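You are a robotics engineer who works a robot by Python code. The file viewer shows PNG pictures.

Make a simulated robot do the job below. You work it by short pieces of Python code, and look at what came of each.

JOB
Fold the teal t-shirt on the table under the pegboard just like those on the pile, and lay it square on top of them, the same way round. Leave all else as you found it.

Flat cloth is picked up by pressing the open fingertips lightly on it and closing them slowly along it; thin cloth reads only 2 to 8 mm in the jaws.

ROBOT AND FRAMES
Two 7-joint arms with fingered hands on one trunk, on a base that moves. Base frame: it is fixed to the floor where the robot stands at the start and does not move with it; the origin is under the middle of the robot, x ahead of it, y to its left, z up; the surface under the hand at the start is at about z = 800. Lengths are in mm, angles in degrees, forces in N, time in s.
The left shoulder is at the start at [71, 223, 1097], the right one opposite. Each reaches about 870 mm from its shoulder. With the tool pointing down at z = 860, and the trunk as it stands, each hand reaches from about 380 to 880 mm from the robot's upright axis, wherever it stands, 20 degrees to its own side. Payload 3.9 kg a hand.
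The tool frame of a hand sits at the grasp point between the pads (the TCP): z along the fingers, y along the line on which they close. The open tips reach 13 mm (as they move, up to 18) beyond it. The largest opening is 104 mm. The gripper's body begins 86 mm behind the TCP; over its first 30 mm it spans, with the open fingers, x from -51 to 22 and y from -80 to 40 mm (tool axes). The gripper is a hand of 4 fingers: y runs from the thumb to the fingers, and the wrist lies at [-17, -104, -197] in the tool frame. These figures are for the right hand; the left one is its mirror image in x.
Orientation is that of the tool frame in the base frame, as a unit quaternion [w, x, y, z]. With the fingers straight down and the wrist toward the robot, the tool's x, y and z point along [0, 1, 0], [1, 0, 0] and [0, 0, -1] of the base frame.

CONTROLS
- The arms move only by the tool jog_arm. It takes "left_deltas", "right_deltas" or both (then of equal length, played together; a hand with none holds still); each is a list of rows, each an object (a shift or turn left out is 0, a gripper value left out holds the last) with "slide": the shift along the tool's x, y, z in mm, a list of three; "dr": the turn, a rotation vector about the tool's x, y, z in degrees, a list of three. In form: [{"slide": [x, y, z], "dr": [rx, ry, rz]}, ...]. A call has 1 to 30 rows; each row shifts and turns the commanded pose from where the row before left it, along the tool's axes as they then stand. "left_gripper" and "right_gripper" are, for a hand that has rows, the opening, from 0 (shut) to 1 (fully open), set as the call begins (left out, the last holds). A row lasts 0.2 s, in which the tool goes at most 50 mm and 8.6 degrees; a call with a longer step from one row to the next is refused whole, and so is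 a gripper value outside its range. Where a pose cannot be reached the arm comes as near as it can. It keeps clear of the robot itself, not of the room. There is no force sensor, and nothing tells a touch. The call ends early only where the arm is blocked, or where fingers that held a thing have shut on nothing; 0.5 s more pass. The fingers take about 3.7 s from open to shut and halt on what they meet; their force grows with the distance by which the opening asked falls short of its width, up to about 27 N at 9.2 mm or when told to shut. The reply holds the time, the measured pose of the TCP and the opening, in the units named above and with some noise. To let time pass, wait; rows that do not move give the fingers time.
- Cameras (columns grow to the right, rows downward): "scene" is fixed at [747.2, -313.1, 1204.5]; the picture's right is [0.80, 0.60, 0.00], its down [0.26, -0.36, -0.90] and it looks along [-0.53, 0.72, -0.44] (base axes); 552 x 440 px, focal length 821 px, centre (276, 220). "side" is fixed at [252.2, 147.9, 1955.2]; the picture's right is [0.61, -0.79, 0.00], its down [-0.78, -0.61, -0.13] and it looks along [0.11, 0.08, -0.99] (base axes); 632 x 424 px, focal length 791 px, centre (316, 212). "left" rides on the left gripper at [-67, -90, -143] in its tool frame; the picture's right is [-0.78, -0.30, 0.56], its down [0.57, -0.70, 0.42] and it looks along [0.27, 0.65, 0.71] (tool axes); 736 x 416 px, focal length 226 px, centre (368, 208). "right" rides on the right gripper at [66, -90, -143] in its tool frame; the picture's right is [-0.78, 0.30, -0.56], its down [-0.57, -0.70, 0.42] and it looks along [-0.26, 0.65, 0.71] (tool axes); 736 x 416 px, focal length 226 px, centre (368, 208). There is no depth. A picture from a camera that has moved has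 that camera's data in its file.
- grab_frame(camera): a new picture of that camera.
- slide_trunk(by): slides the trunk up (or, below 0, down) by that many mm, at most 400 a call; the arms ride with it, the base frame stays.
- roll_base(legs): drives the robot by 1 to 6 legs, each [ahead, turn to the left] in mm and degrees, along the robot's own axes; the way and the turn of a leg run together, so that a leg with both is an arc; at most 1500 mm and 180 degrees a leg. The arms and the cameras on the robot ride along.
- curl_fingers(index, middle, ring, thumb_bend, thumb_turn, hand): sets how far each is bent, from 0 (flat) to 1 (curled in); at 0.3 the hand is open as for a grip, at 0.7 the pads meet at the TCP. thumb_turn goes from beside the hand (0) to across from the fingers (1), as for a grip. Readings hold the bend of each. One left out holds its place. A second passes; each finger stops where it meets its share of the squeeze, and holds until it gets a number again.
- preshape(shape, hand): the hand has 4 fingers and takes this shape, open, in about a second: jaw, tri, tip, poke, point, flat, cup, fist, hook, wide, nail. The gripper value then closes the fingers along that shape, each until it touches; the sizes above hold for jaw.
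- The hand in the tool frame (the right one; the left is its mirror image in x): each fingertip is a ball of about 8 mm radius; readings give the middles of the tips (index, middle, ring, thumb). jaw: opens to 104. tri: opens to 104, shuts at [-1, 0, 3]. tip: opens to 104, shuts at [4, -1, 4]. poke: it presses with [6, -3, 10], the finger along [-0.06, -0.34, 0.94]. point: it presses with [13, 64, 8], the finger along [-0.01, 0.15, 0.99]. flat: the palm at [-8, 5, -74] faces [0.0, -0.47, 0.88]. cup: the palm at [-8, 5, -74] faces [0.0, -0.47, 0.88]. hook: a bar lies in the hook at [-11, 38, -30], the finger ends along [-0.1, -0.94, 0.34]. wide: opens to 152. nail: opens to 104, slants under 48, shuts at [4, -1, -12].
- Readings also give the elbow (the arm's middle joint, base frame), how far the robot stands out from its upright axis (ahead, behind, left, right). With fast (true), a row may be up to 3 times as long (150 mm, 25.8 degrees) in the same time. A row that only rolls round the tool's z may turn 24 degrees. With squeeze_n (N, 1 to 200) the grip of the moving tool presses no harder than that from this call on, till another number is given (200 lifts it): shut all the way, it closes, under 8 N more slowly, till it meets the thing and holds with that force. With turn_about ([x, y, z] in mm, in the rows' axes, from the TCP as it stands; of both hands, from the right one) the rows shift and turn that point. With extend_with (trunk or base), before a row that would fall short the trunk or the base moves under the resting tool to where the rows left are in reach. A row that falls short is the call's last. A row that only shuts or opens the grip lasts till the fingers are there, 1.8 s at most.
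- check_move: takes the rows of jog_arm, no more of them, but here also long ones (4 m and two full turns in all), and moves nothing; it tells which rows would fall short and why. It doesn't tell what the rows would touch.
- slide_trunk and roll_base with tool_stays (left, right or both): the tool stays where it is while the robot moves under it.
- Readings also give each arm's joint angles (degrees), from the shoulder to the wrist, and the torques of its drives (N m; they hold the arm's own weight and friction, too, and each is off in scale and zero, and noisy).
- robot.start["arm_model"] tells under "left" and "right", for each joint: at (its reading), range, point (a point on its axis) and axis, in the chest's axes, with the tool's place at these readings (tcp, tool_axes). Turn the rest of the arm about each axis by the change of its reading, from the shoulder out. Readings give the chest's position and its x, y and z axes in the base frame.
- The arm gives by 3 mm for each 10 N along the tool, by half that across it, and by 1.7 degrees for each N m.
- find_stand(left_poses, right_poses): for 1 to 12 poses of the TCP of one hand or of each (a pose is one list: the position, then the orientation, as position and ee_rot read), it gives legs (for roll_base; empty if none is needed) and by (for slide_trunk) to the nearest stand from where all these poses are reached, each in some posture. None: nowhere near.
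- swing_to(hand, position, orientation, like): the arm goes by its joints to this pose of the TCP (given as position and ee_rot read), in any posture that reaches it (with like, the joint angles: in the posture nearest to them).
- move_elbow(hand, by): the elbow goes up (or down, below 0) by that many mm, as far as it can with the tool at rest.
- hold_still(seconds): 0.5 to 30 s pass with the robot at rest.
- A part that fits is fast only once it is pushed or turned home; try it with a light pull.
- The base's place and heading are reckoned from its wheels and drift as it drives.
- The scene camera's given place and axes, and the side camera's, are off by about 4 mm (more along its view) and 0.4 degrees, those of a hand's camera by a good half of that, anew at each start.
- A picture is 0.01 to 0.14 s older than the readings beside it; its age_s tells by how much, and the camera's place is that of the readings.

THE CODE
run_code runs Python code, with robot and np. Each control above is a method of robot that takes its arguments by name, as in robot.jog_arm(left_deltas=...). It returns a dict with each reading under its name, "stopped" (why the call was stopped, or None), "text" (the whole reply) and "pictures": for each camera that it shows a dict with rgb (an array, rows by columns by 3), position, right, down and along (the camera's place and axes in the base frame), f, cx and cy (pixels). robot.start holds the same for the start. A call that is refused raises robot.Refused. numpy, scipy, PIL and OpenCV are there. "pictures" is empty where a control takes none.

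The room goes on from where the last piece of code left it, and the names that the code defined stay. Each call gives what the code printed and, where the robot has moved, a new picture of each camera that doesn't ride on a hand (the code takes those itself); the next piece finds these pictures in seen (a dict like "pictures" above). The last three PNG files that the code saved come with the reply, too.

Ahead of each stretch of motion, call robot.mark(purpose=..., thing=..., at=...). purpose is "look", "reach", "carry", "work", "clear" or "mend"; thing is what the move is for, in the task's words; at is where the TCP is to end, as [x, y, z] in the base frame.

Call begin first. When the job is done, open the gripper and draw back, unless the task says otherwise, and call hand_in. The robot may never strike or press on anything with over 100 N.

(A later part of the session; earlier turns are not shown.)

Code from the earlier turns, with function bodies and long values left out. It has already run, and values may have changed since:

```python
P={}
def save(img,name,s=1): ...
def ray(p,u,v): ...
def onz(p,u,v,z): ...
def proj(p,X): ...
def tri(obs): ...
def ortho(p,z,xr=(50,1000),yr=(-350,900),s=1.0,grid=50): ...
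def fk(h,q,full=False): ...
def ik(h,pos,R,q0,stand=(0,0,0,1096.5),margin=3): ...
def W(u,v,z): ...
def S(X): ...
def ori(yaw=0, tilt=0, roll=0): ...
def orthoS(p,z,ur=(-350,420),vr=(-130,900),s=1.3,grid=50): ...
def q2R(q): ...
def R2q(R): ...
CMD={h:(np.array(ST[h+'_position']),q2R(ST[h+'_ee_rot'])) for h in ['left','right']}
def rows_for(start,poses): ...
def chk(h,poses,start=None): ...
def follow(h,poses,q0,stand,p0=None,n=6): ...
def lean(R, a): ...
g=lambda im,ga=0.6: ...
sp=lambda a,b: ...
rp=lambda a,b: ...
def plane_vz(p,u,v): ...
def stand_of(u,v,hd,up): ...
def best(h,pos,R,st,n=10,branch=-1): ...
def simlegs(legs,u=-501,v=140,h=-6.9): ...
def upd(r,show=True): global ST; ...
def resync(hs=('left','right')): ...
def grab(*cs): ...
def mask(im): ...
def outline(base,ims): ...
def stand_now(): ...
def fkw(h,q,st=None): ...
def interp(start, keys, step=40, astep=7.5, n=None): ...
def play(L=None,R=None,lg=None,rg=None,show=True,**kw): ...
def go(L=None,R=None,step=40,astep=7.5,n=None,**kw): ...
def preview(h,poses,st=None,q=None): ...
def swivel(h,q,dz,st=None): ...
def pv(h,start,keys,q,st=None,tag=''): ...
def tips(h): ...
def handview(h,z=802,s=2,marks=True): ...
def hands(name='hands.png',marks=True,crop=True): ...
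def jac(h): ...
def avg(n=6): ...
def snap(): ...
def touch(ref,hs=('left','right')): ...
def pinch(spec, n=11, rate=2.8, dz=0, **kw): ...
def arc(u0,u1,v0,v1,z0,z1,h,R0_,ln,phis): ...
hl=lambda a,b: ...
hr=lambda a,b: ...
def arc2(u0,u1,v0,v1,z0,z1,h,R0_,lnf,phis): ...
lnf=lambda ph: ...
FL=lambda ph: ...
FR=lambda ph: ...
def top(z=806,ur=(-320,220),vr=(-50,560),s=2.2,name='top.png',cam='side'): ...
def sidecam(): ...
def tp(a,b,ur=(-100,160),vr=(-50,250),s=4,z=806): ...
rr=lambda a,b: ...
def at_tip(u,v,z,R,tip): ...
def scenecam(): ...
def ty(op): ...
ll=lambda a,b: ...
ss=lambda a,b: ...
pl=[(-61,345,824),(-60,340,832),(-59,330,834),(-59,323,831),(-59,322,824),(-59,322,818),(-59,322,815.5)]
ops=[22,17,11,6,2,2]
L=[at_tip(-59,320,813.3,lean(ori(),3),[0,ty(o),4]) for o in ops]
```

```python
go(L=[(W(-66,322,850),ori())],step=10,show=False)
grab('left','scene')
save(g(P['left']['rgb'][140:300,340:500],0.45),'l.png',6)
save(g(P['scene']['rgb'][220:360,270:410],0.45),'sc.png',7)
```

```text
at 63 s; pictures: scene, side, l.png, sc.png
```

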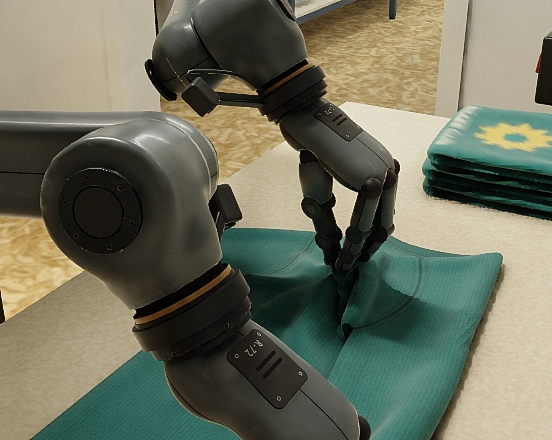

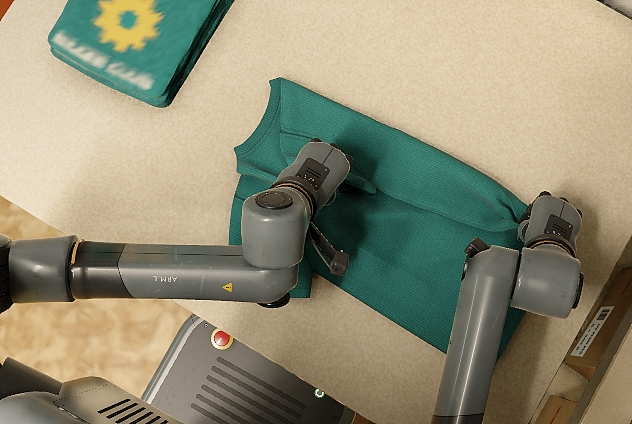

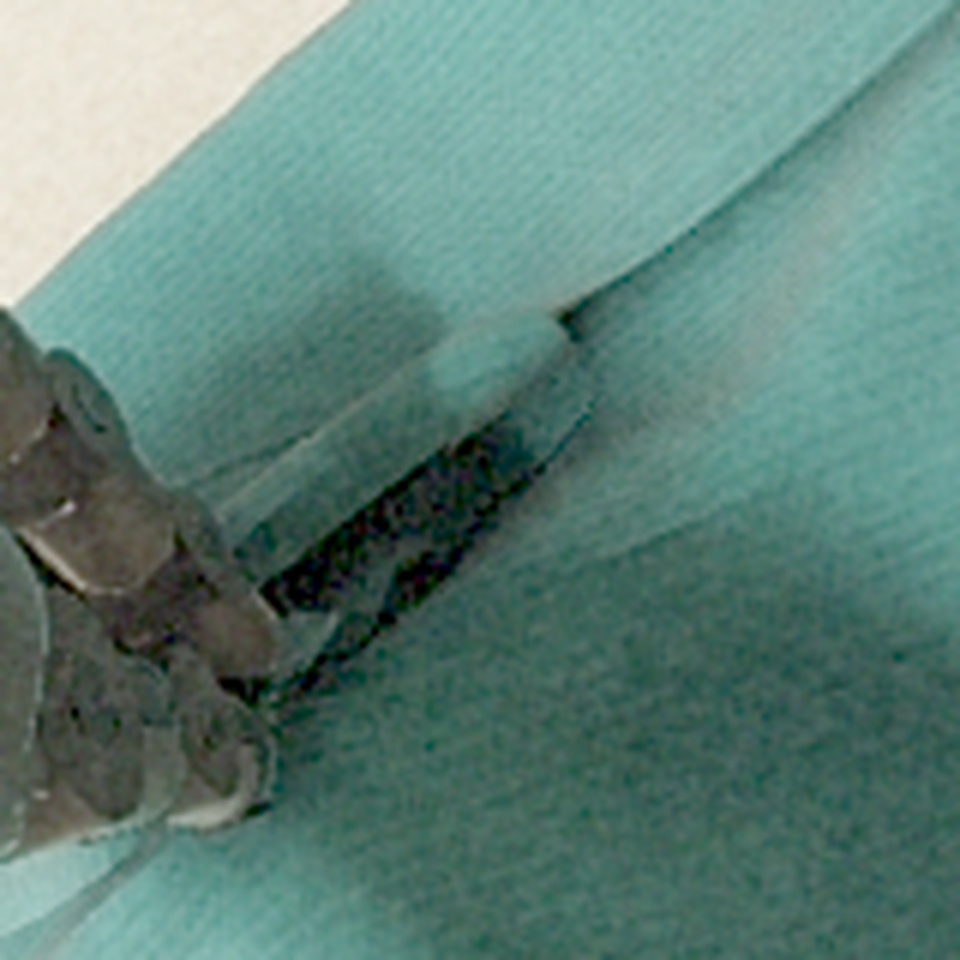

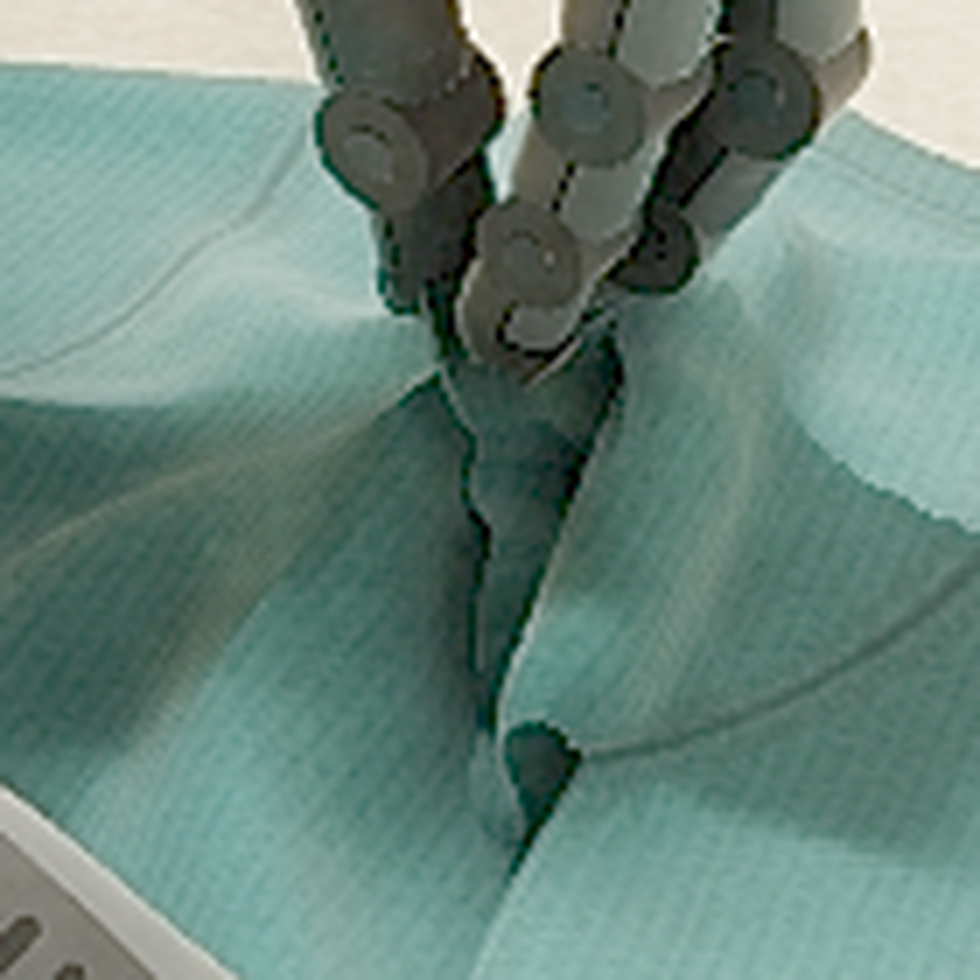

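```python
go(L=[(W(-52,326,853),ori())],n=2,show=False)
ops=[5,11,17,22,25]
L=[at_tip(-44+i*1.5,326,849-i*1.5,ori(),[0,ty(o),4]) for i,o in enumerate(ops)]
play(L,None,lg=0.245,show=False)
print(S(tips('left')).round(1))
grab('left','scene')
save(g(P['left']['rgb'][140:300,340:500],0.45),'l.png',6)
save(g(P['scene']['rgb'][220:360,280:420],0.45),'sc.png',7)
```

```text
[[-37.2 316.5 843.1]
 [-37.4 337.1 844. ]
 [-36.5 357.5 846.6]
 [-80.5 325.8 844.2]]
at 65 s; pictures: scene, side, l.png, sc.png
```

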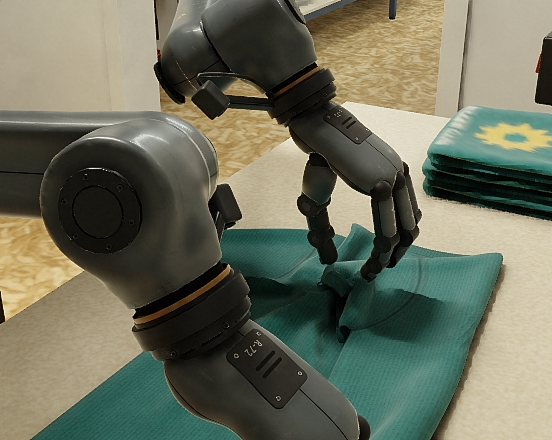

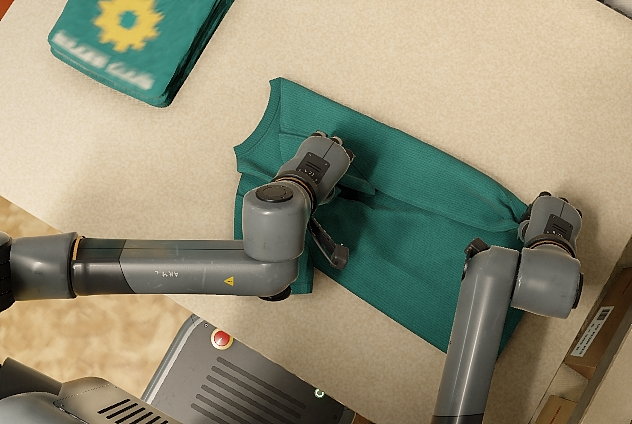

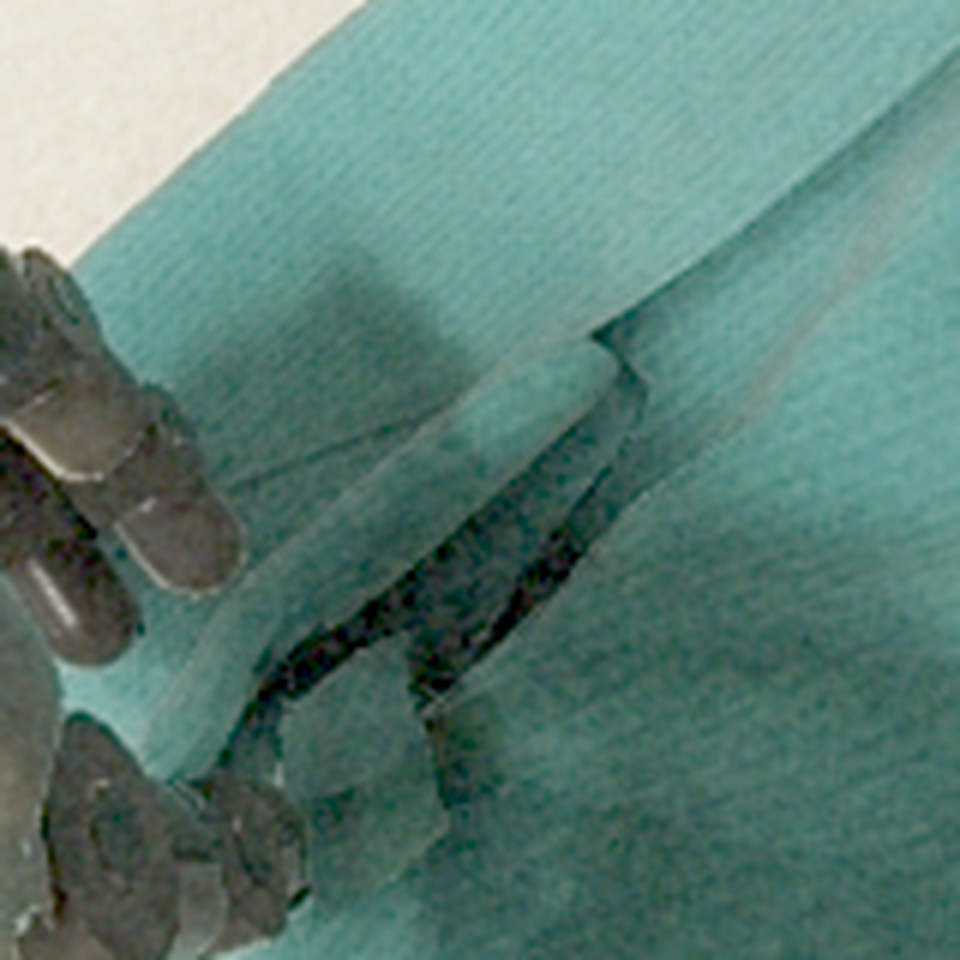

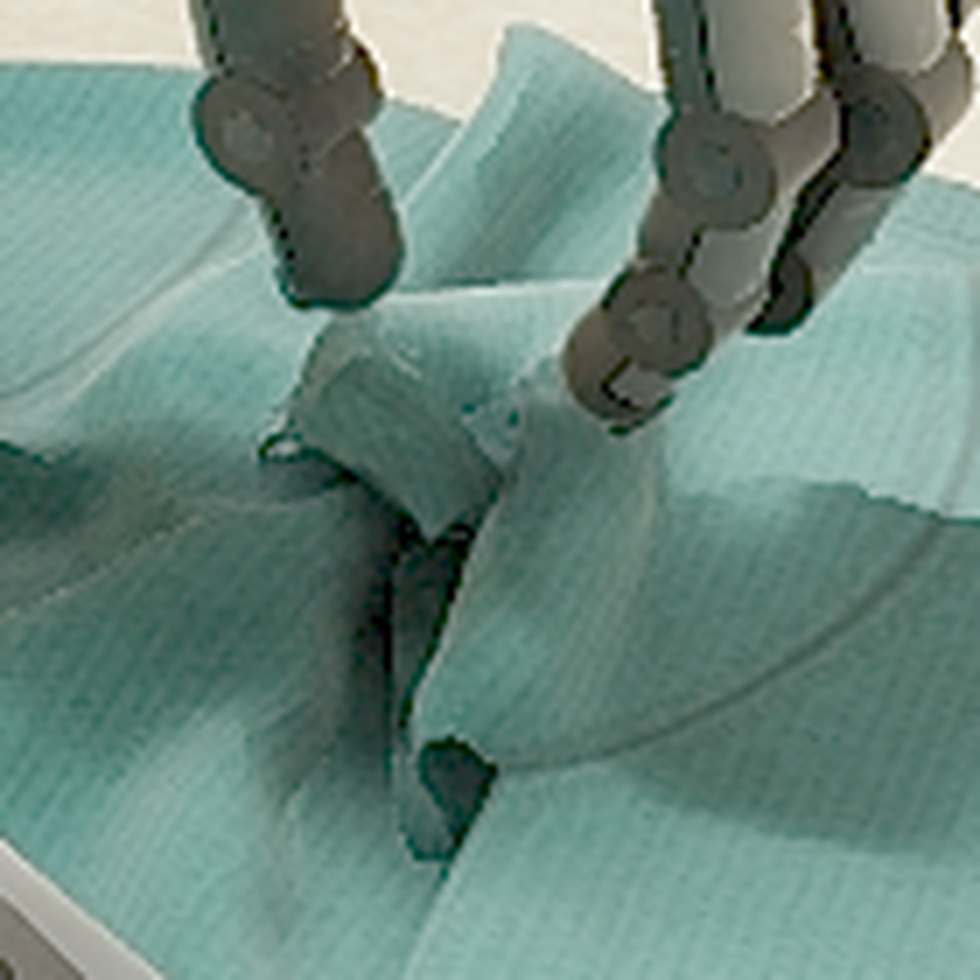

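```python
ll=lambda a,b:(P['left'],340+a/6,140+b/6)
ss=lambda a,b:(scenecam(),280+a/7,220+b/7)
for nm,a,b in [('corner',(447,825),(262,452)),('root',(410,635),(432,537)),('ridge end',(600,345),(450,738)),('ridge mid',(330,560),(530,540)),('ridge far',(200,690),(545,390)),('bump',(310,800),(350,340))]:
    X,e=tri([ll(*a),ss(*b)]);print(nm,S(X).round(),e)
for z in (818,826):
    for a,b in [(470,450),(330,560),(235,640),(185,740)]:
        print(z,S(onz(*ll(a,b),z)).round())
```

```text
corner [-81. 311. 822.] [array([-2.4, -1. ]), array([-1.9,  1. ])]
root [-53. 305. 820.] [array([-2.7, -0.9]), array([-2.3,  1.4])]
ridge end [-31. 260. 822.] [array([-3.9, -1.1]), array([-3.6,  1.9])]
ridge mid [-39. 308. 823.] [array([-0.3, -0.1]), array([-0.2,  0.1])]
ridge far [-49. 333. 830.] [array([-0.6, -0.2]), array([-0.5,  0.4])]
bump [-74. 322. 834.] [array([-2.3, -0.9]), array([-1.7,  1.2])]
818 [-34. 282. 818.]
818 [-36. 309. 818.]
818 [-39. 329. 818.]
818 [-49. 343. 818.]
826 [-39. 281. 826.]
826 [-41. 307. 826.]
826 [-44. 326. 826.]
826 [-53. 339. 826.]
at 65 s; pictures: none, as the robot has not moved
```

```python
L=[at_tip(u,v,z,ori(),[0,ty(25),4]) for u,v,z in [(-48,324,843),(-54,322,836),(-55,321,829),(-55,321,826)]]
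play(L,None,show=False)
ops=[20,14,9,4,2,2]
L=[at_tip(-55-i*0.8,321,825.5,ori(),[0,ty(o),4]) for i,o in enumerate(ops)]
play(L,None,lg=0,show=False,squeeze_n=9)
print(S(tips('left')).round(1))
go(L=[(W(-64,324,865),ori())],step=12,show=False)
grab('left','scene')
save(g(P['left']['rgb'][140:300,340:500],0.45),'l.png',6)
save(g(P['scene']['rgb'][220:360,280:420],0.45),'sc.png',7)
```

```text
[[-62.2 313.8 825.4]
 [-62.2 332.3 825.7]
 [-67.  349.5 830.7]
 [-76.3 322.2 825.5]]
at 69 s; pictures: scene, side, l.png, sc.png
```

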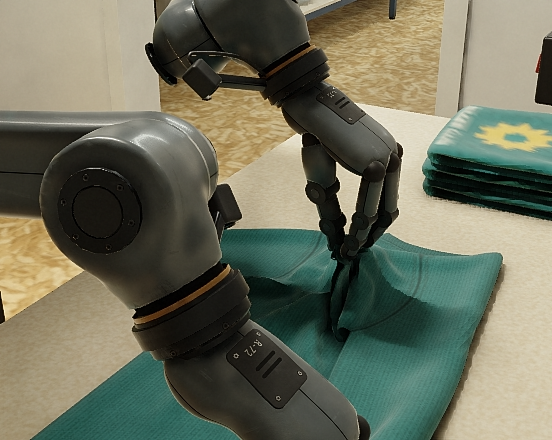

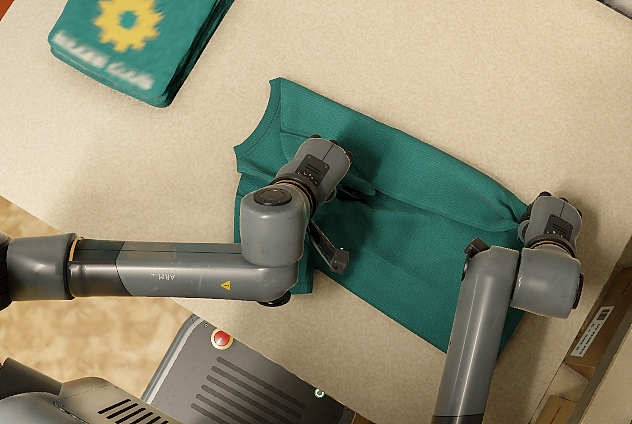

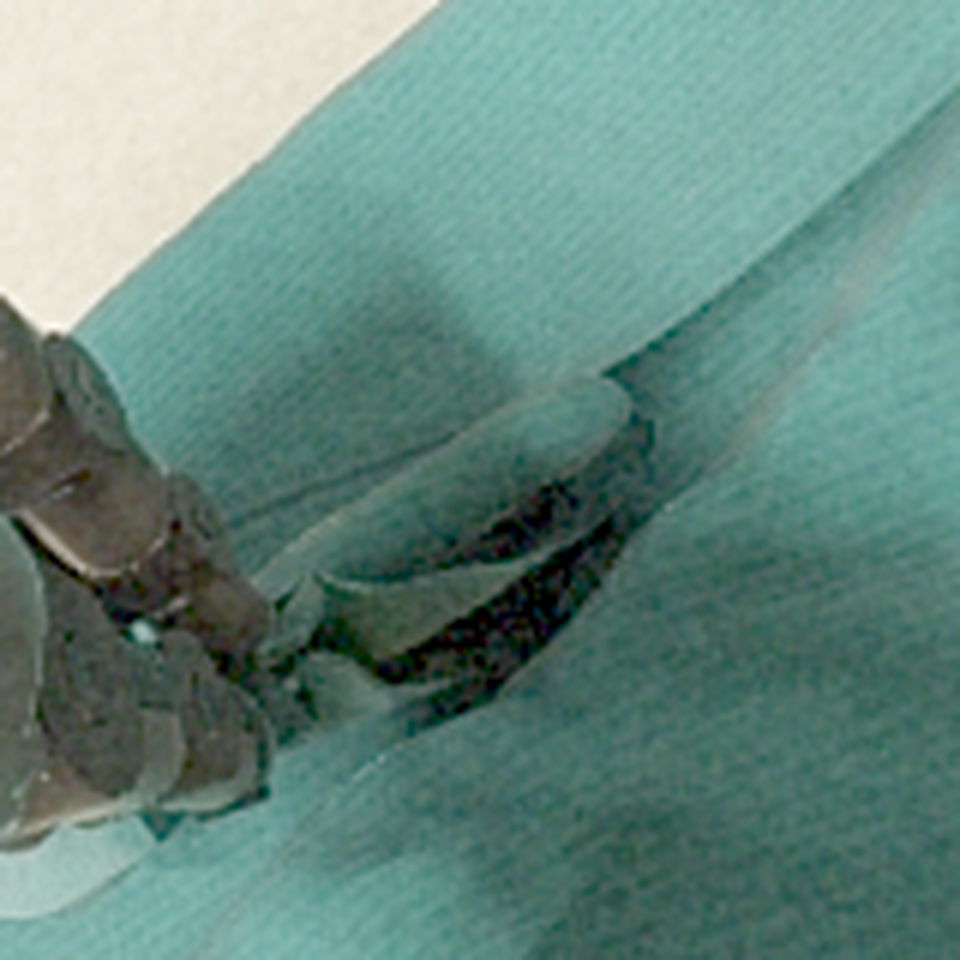

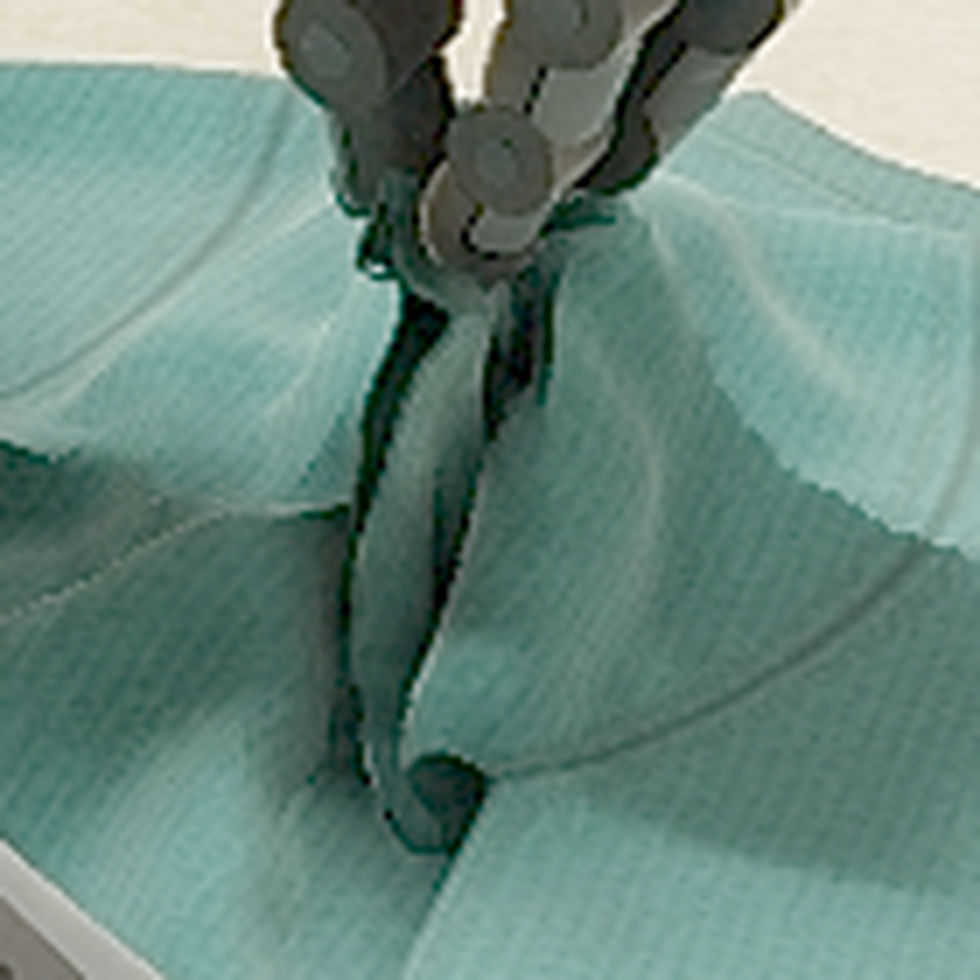

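```python
robot.mark(purpose='mend',thing='teal t-shirt, lay the far side anew',at=W(135,356,940).tolist())
kL=[(W(-55,340,920),lean(ori(),-2)),(W(0,352,963),lean(ori(),-4)),(W(60,356,974),lean(ori(),-6)),(W(110,356,962),lean(ori(),-8)),(W(140,356,940),lean(ori(),-10))]
kR=[(W(24,52,858),lean(ori(),-4)),(W(35,50,888),lean(ori(),-4)),(W(68,50,902),lean(ori(),-6)),(W(108,50,890),lean(ori(),-8)),(W(132,50,866),lean(ori(),-10))]
def dense(start,keys,k=2):
    out=[];p=start
    for key in keys:
        out+=interp(p,[key],n=k);p=key
    return out
Lp,Rp=dense(CMD['left'],kL,3),dense(CMD['right'],kR,3)
print(preview('right',Rp)[0][::3])
play(Lp,Rp)
top();grab('scene');hands(marks=False)
```

```text
[[-408, 0, 1032, 0], [-406, -3, 1032, 0], [-383, -5, 1036, 0], [-341, -3, 1045, 0], [-303, 2, 1059, 0]]
t 72.5 stopped None
left uvz [140.8 355.4 940.6] open 0.0 q [41.1, 18.4, -42.3, 77.4, 22.1, -75.7, 45.2] elbow [-228.  552. 1124.]
right uvz [132.4  49.4 866.4] open 0.0 q [22.9, 13.4, -11.2, 75.8, 10.2, -69.2, 16.8] elbow [-284.    7. 1069.]
at 73 s; pictures: scene, side, top.png, hands.png
```

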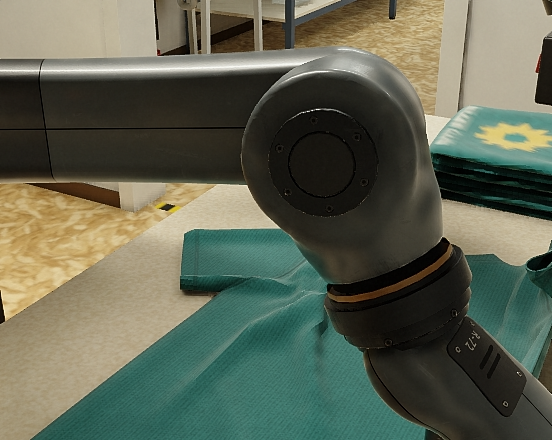

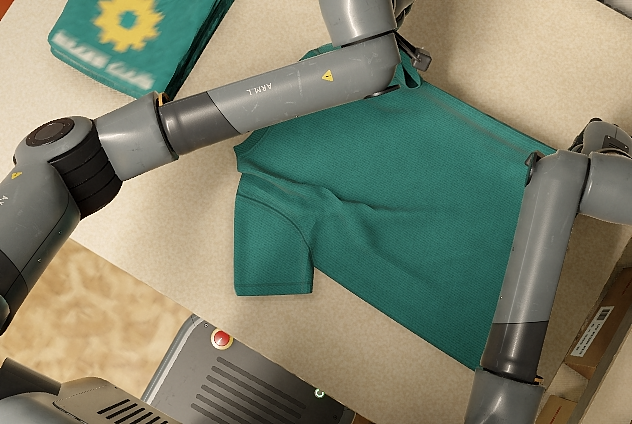

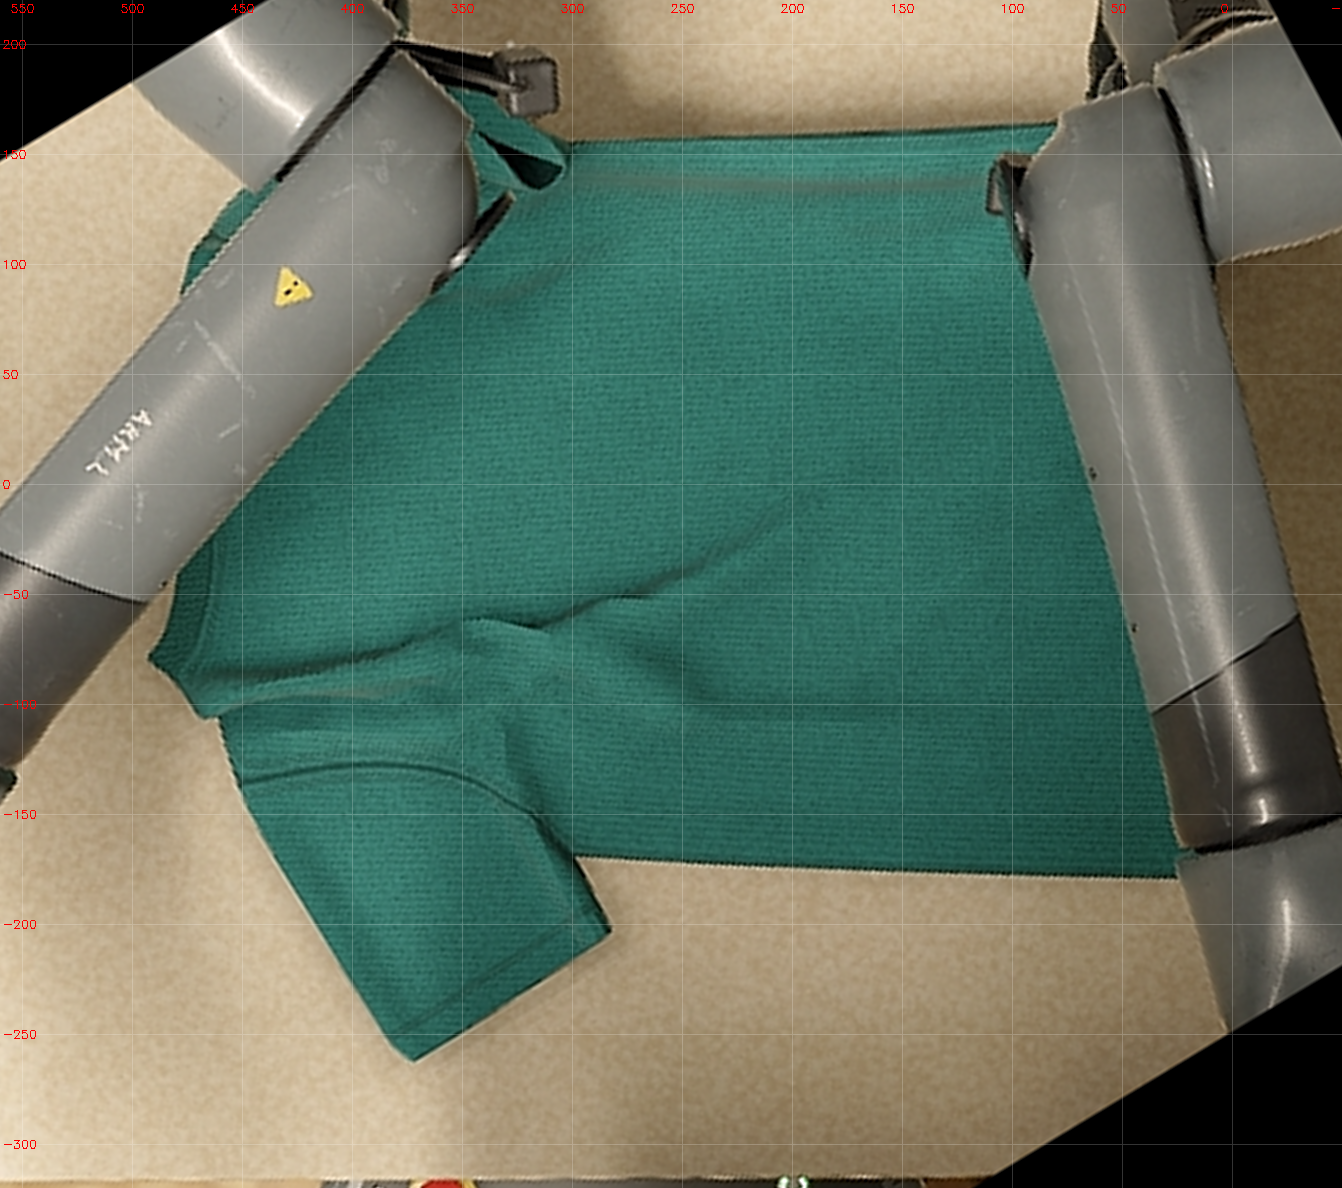

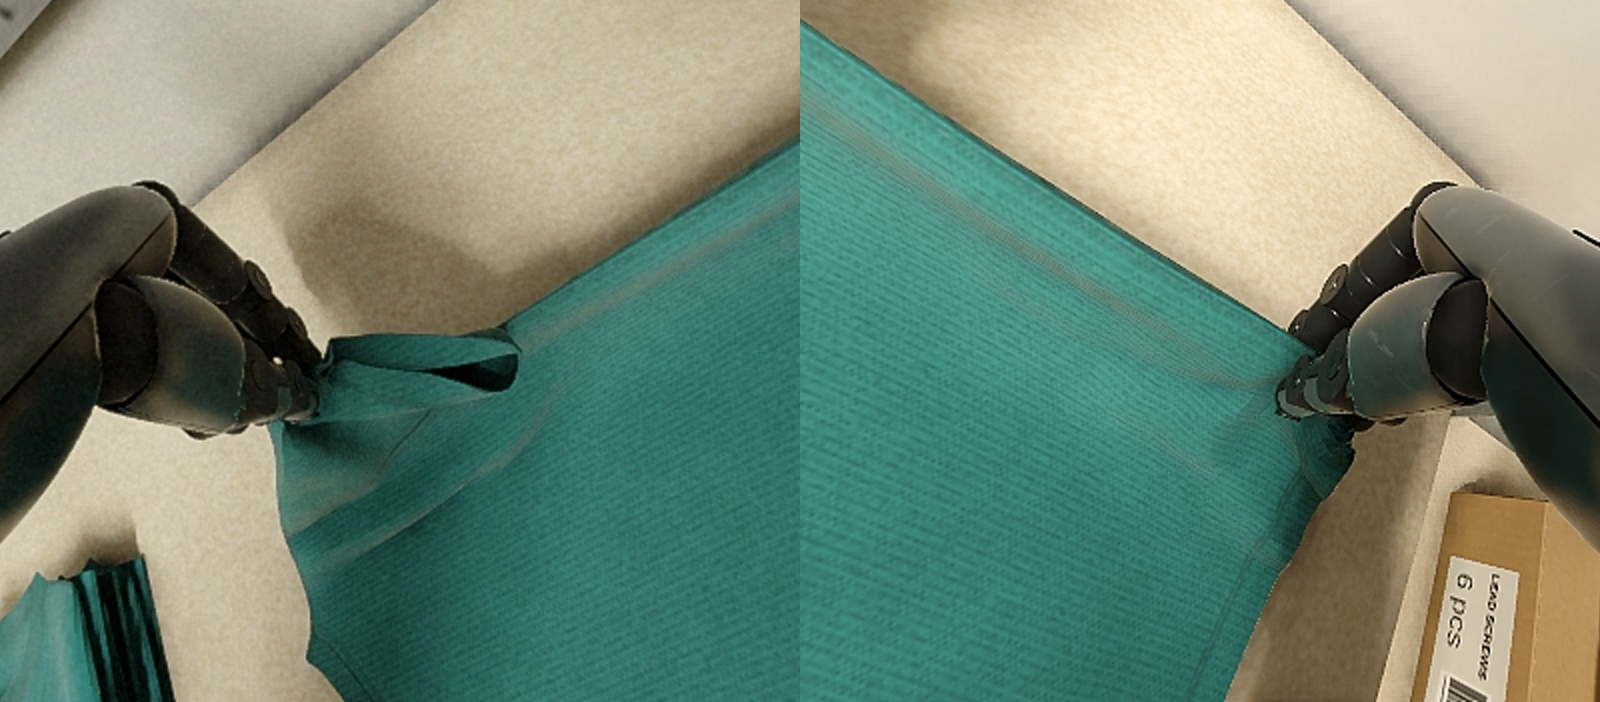

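```python
robot.mark(purpose='work',thing='teal t-shirt, fold the far side in',at=W(-55,354,828).tolist())
kL=[(W(95,356,947),lean(ori(),-5)),(W(42,355,936),lean(ori(),0)),(W(-2,354,908),lean(ori(),4)),(W(-28,353,872),lean(ori(),8)),(W(-42,352,840),lean(ori(),10))]
kR=[(W(112,50,870),lean(ori(),-1)),(W(92,49,865),lean(ori(),8)),(W(76,49,853),lean(ori(),17)),(W(66,48,840),lean(ori(),26)),(W(60,48,829),lean(ori(),34))]
Lp,Rp=dense(CMD['left'],kL,3),dense(CMD['right'],kR,3)
print(preview('right',Rp)[0][::3])
play(Lp,Rp)
top();grab('scene');hands(marks=False)
```

```text
[[-301, 5, 1060, 0], [-352, 2, 1042, 0], [-400, 6, 1033, 0], [-438, 24, 1029, 0], [-460, 56, 1028, 0]]
t 76.4 stopped None
left uvz [-42.5 352.2 841.4] open 0.0 q [4.1, 29.6, -56.9, 104.1, -25.1, -59.7, 72.1] elbow [-412.  621. 1055.]
right uvz [ 59.8  48.3 830.2] open 0.0 q [-12.3, -3.2, -2.9, 84.4, -40.2, -2.2, 37.2] elbow [-466.   70. 1029.]
at 77 s; pictures: scene, side, top.png, hands.png
```

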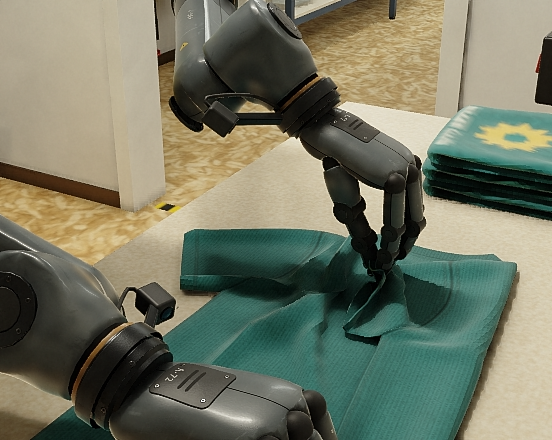

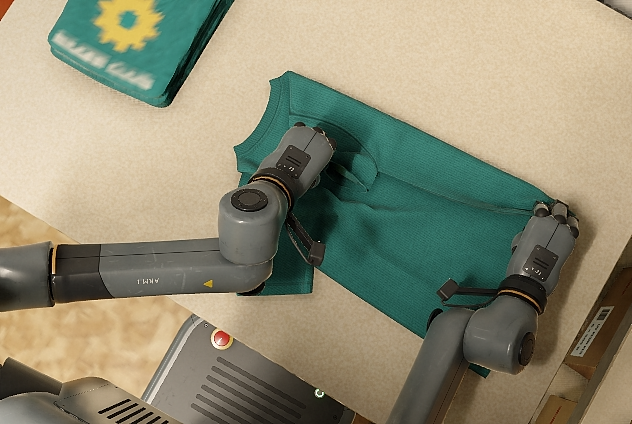

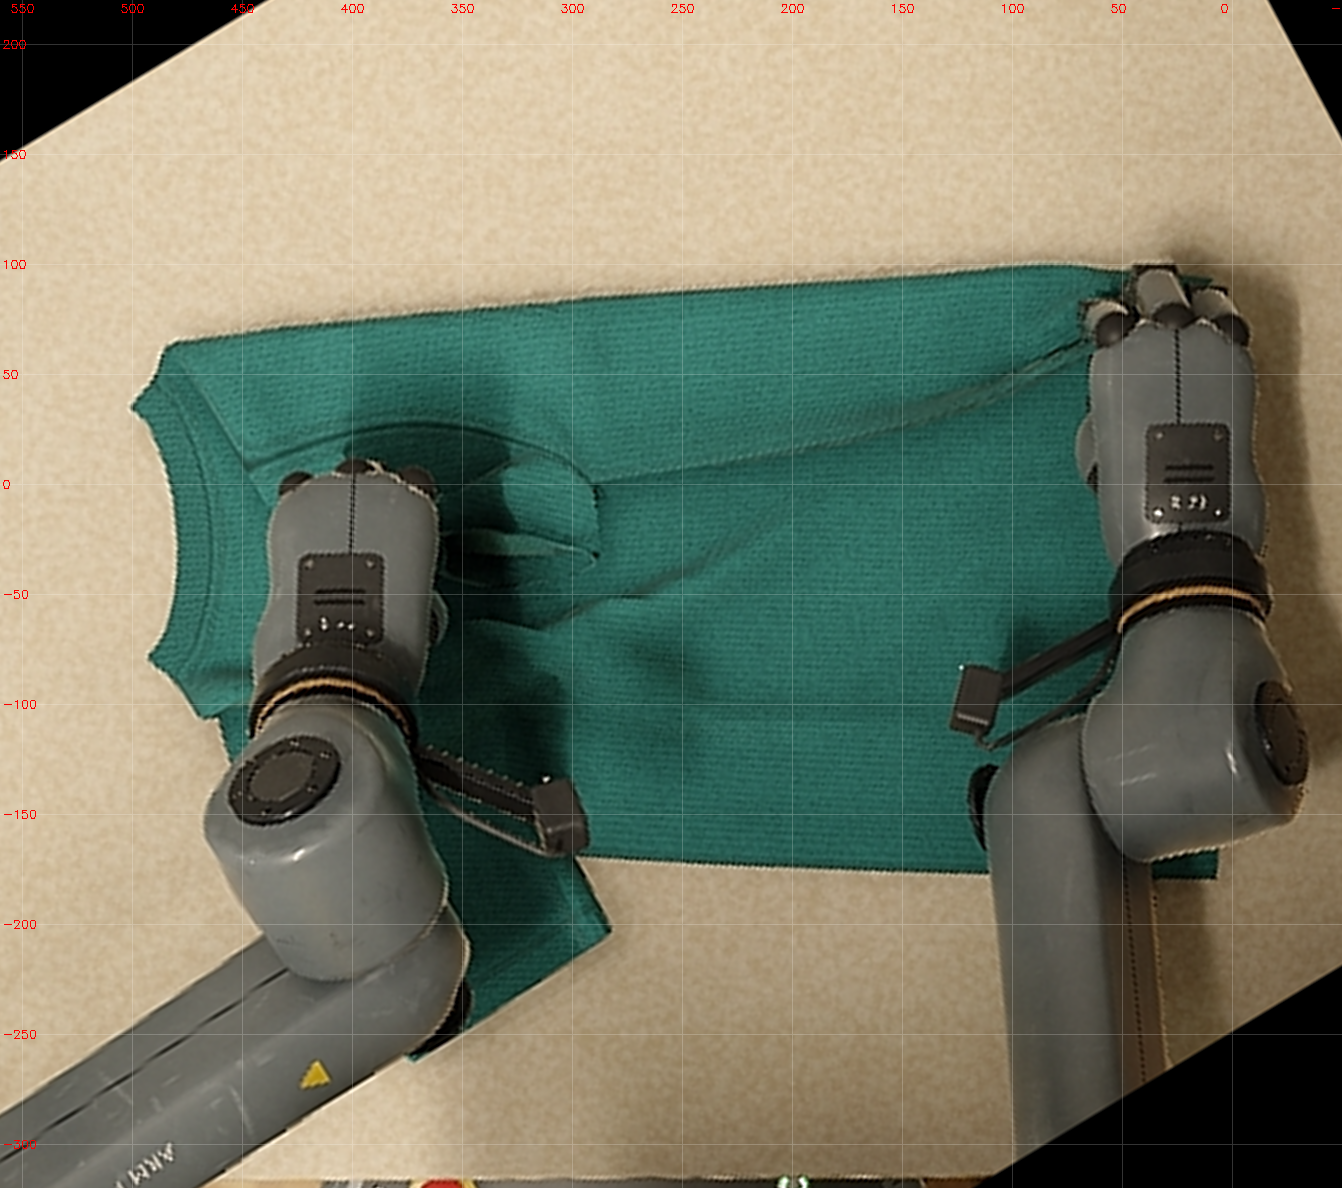

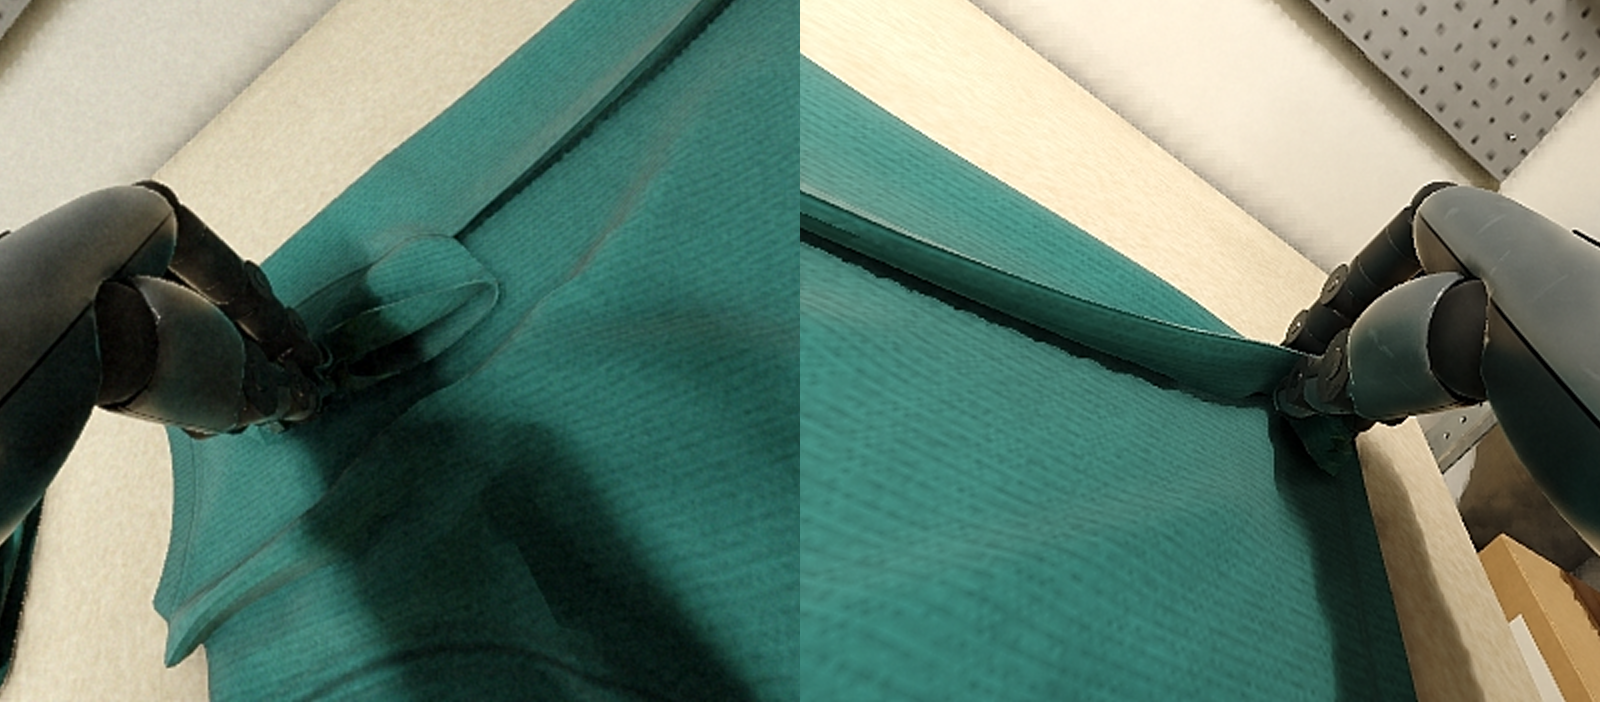

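```python
go(L=[(W(-62,352,829),lean(ori(),8))],R=[(W(50,48,830),lean(ori(),28))],n=5,rg=0.25)
top();grab('scene');hands(marks=False);save(g(P['scene']['rgb'][200:400,270:552],0.7),'sc.png',4)
```

```text
t 77.9 stopped None
left uvz [-61.4 352.2 830.5] open 0.0 q [2.1, 29.9, -57.7, 104.6, -25.8, -59.9, 72.3] elbow [-423.  621. 1055.]
right uvz [ 50.   48.2 831. ] open 26.6 q [-12.8, 7.7, -12.2, 89.1, -35.7, -14.3, 44.6] elbow [-471.   20. 1031.]
at 78 s; pictures: scene, side, top.png, hands.png, sc.png
```

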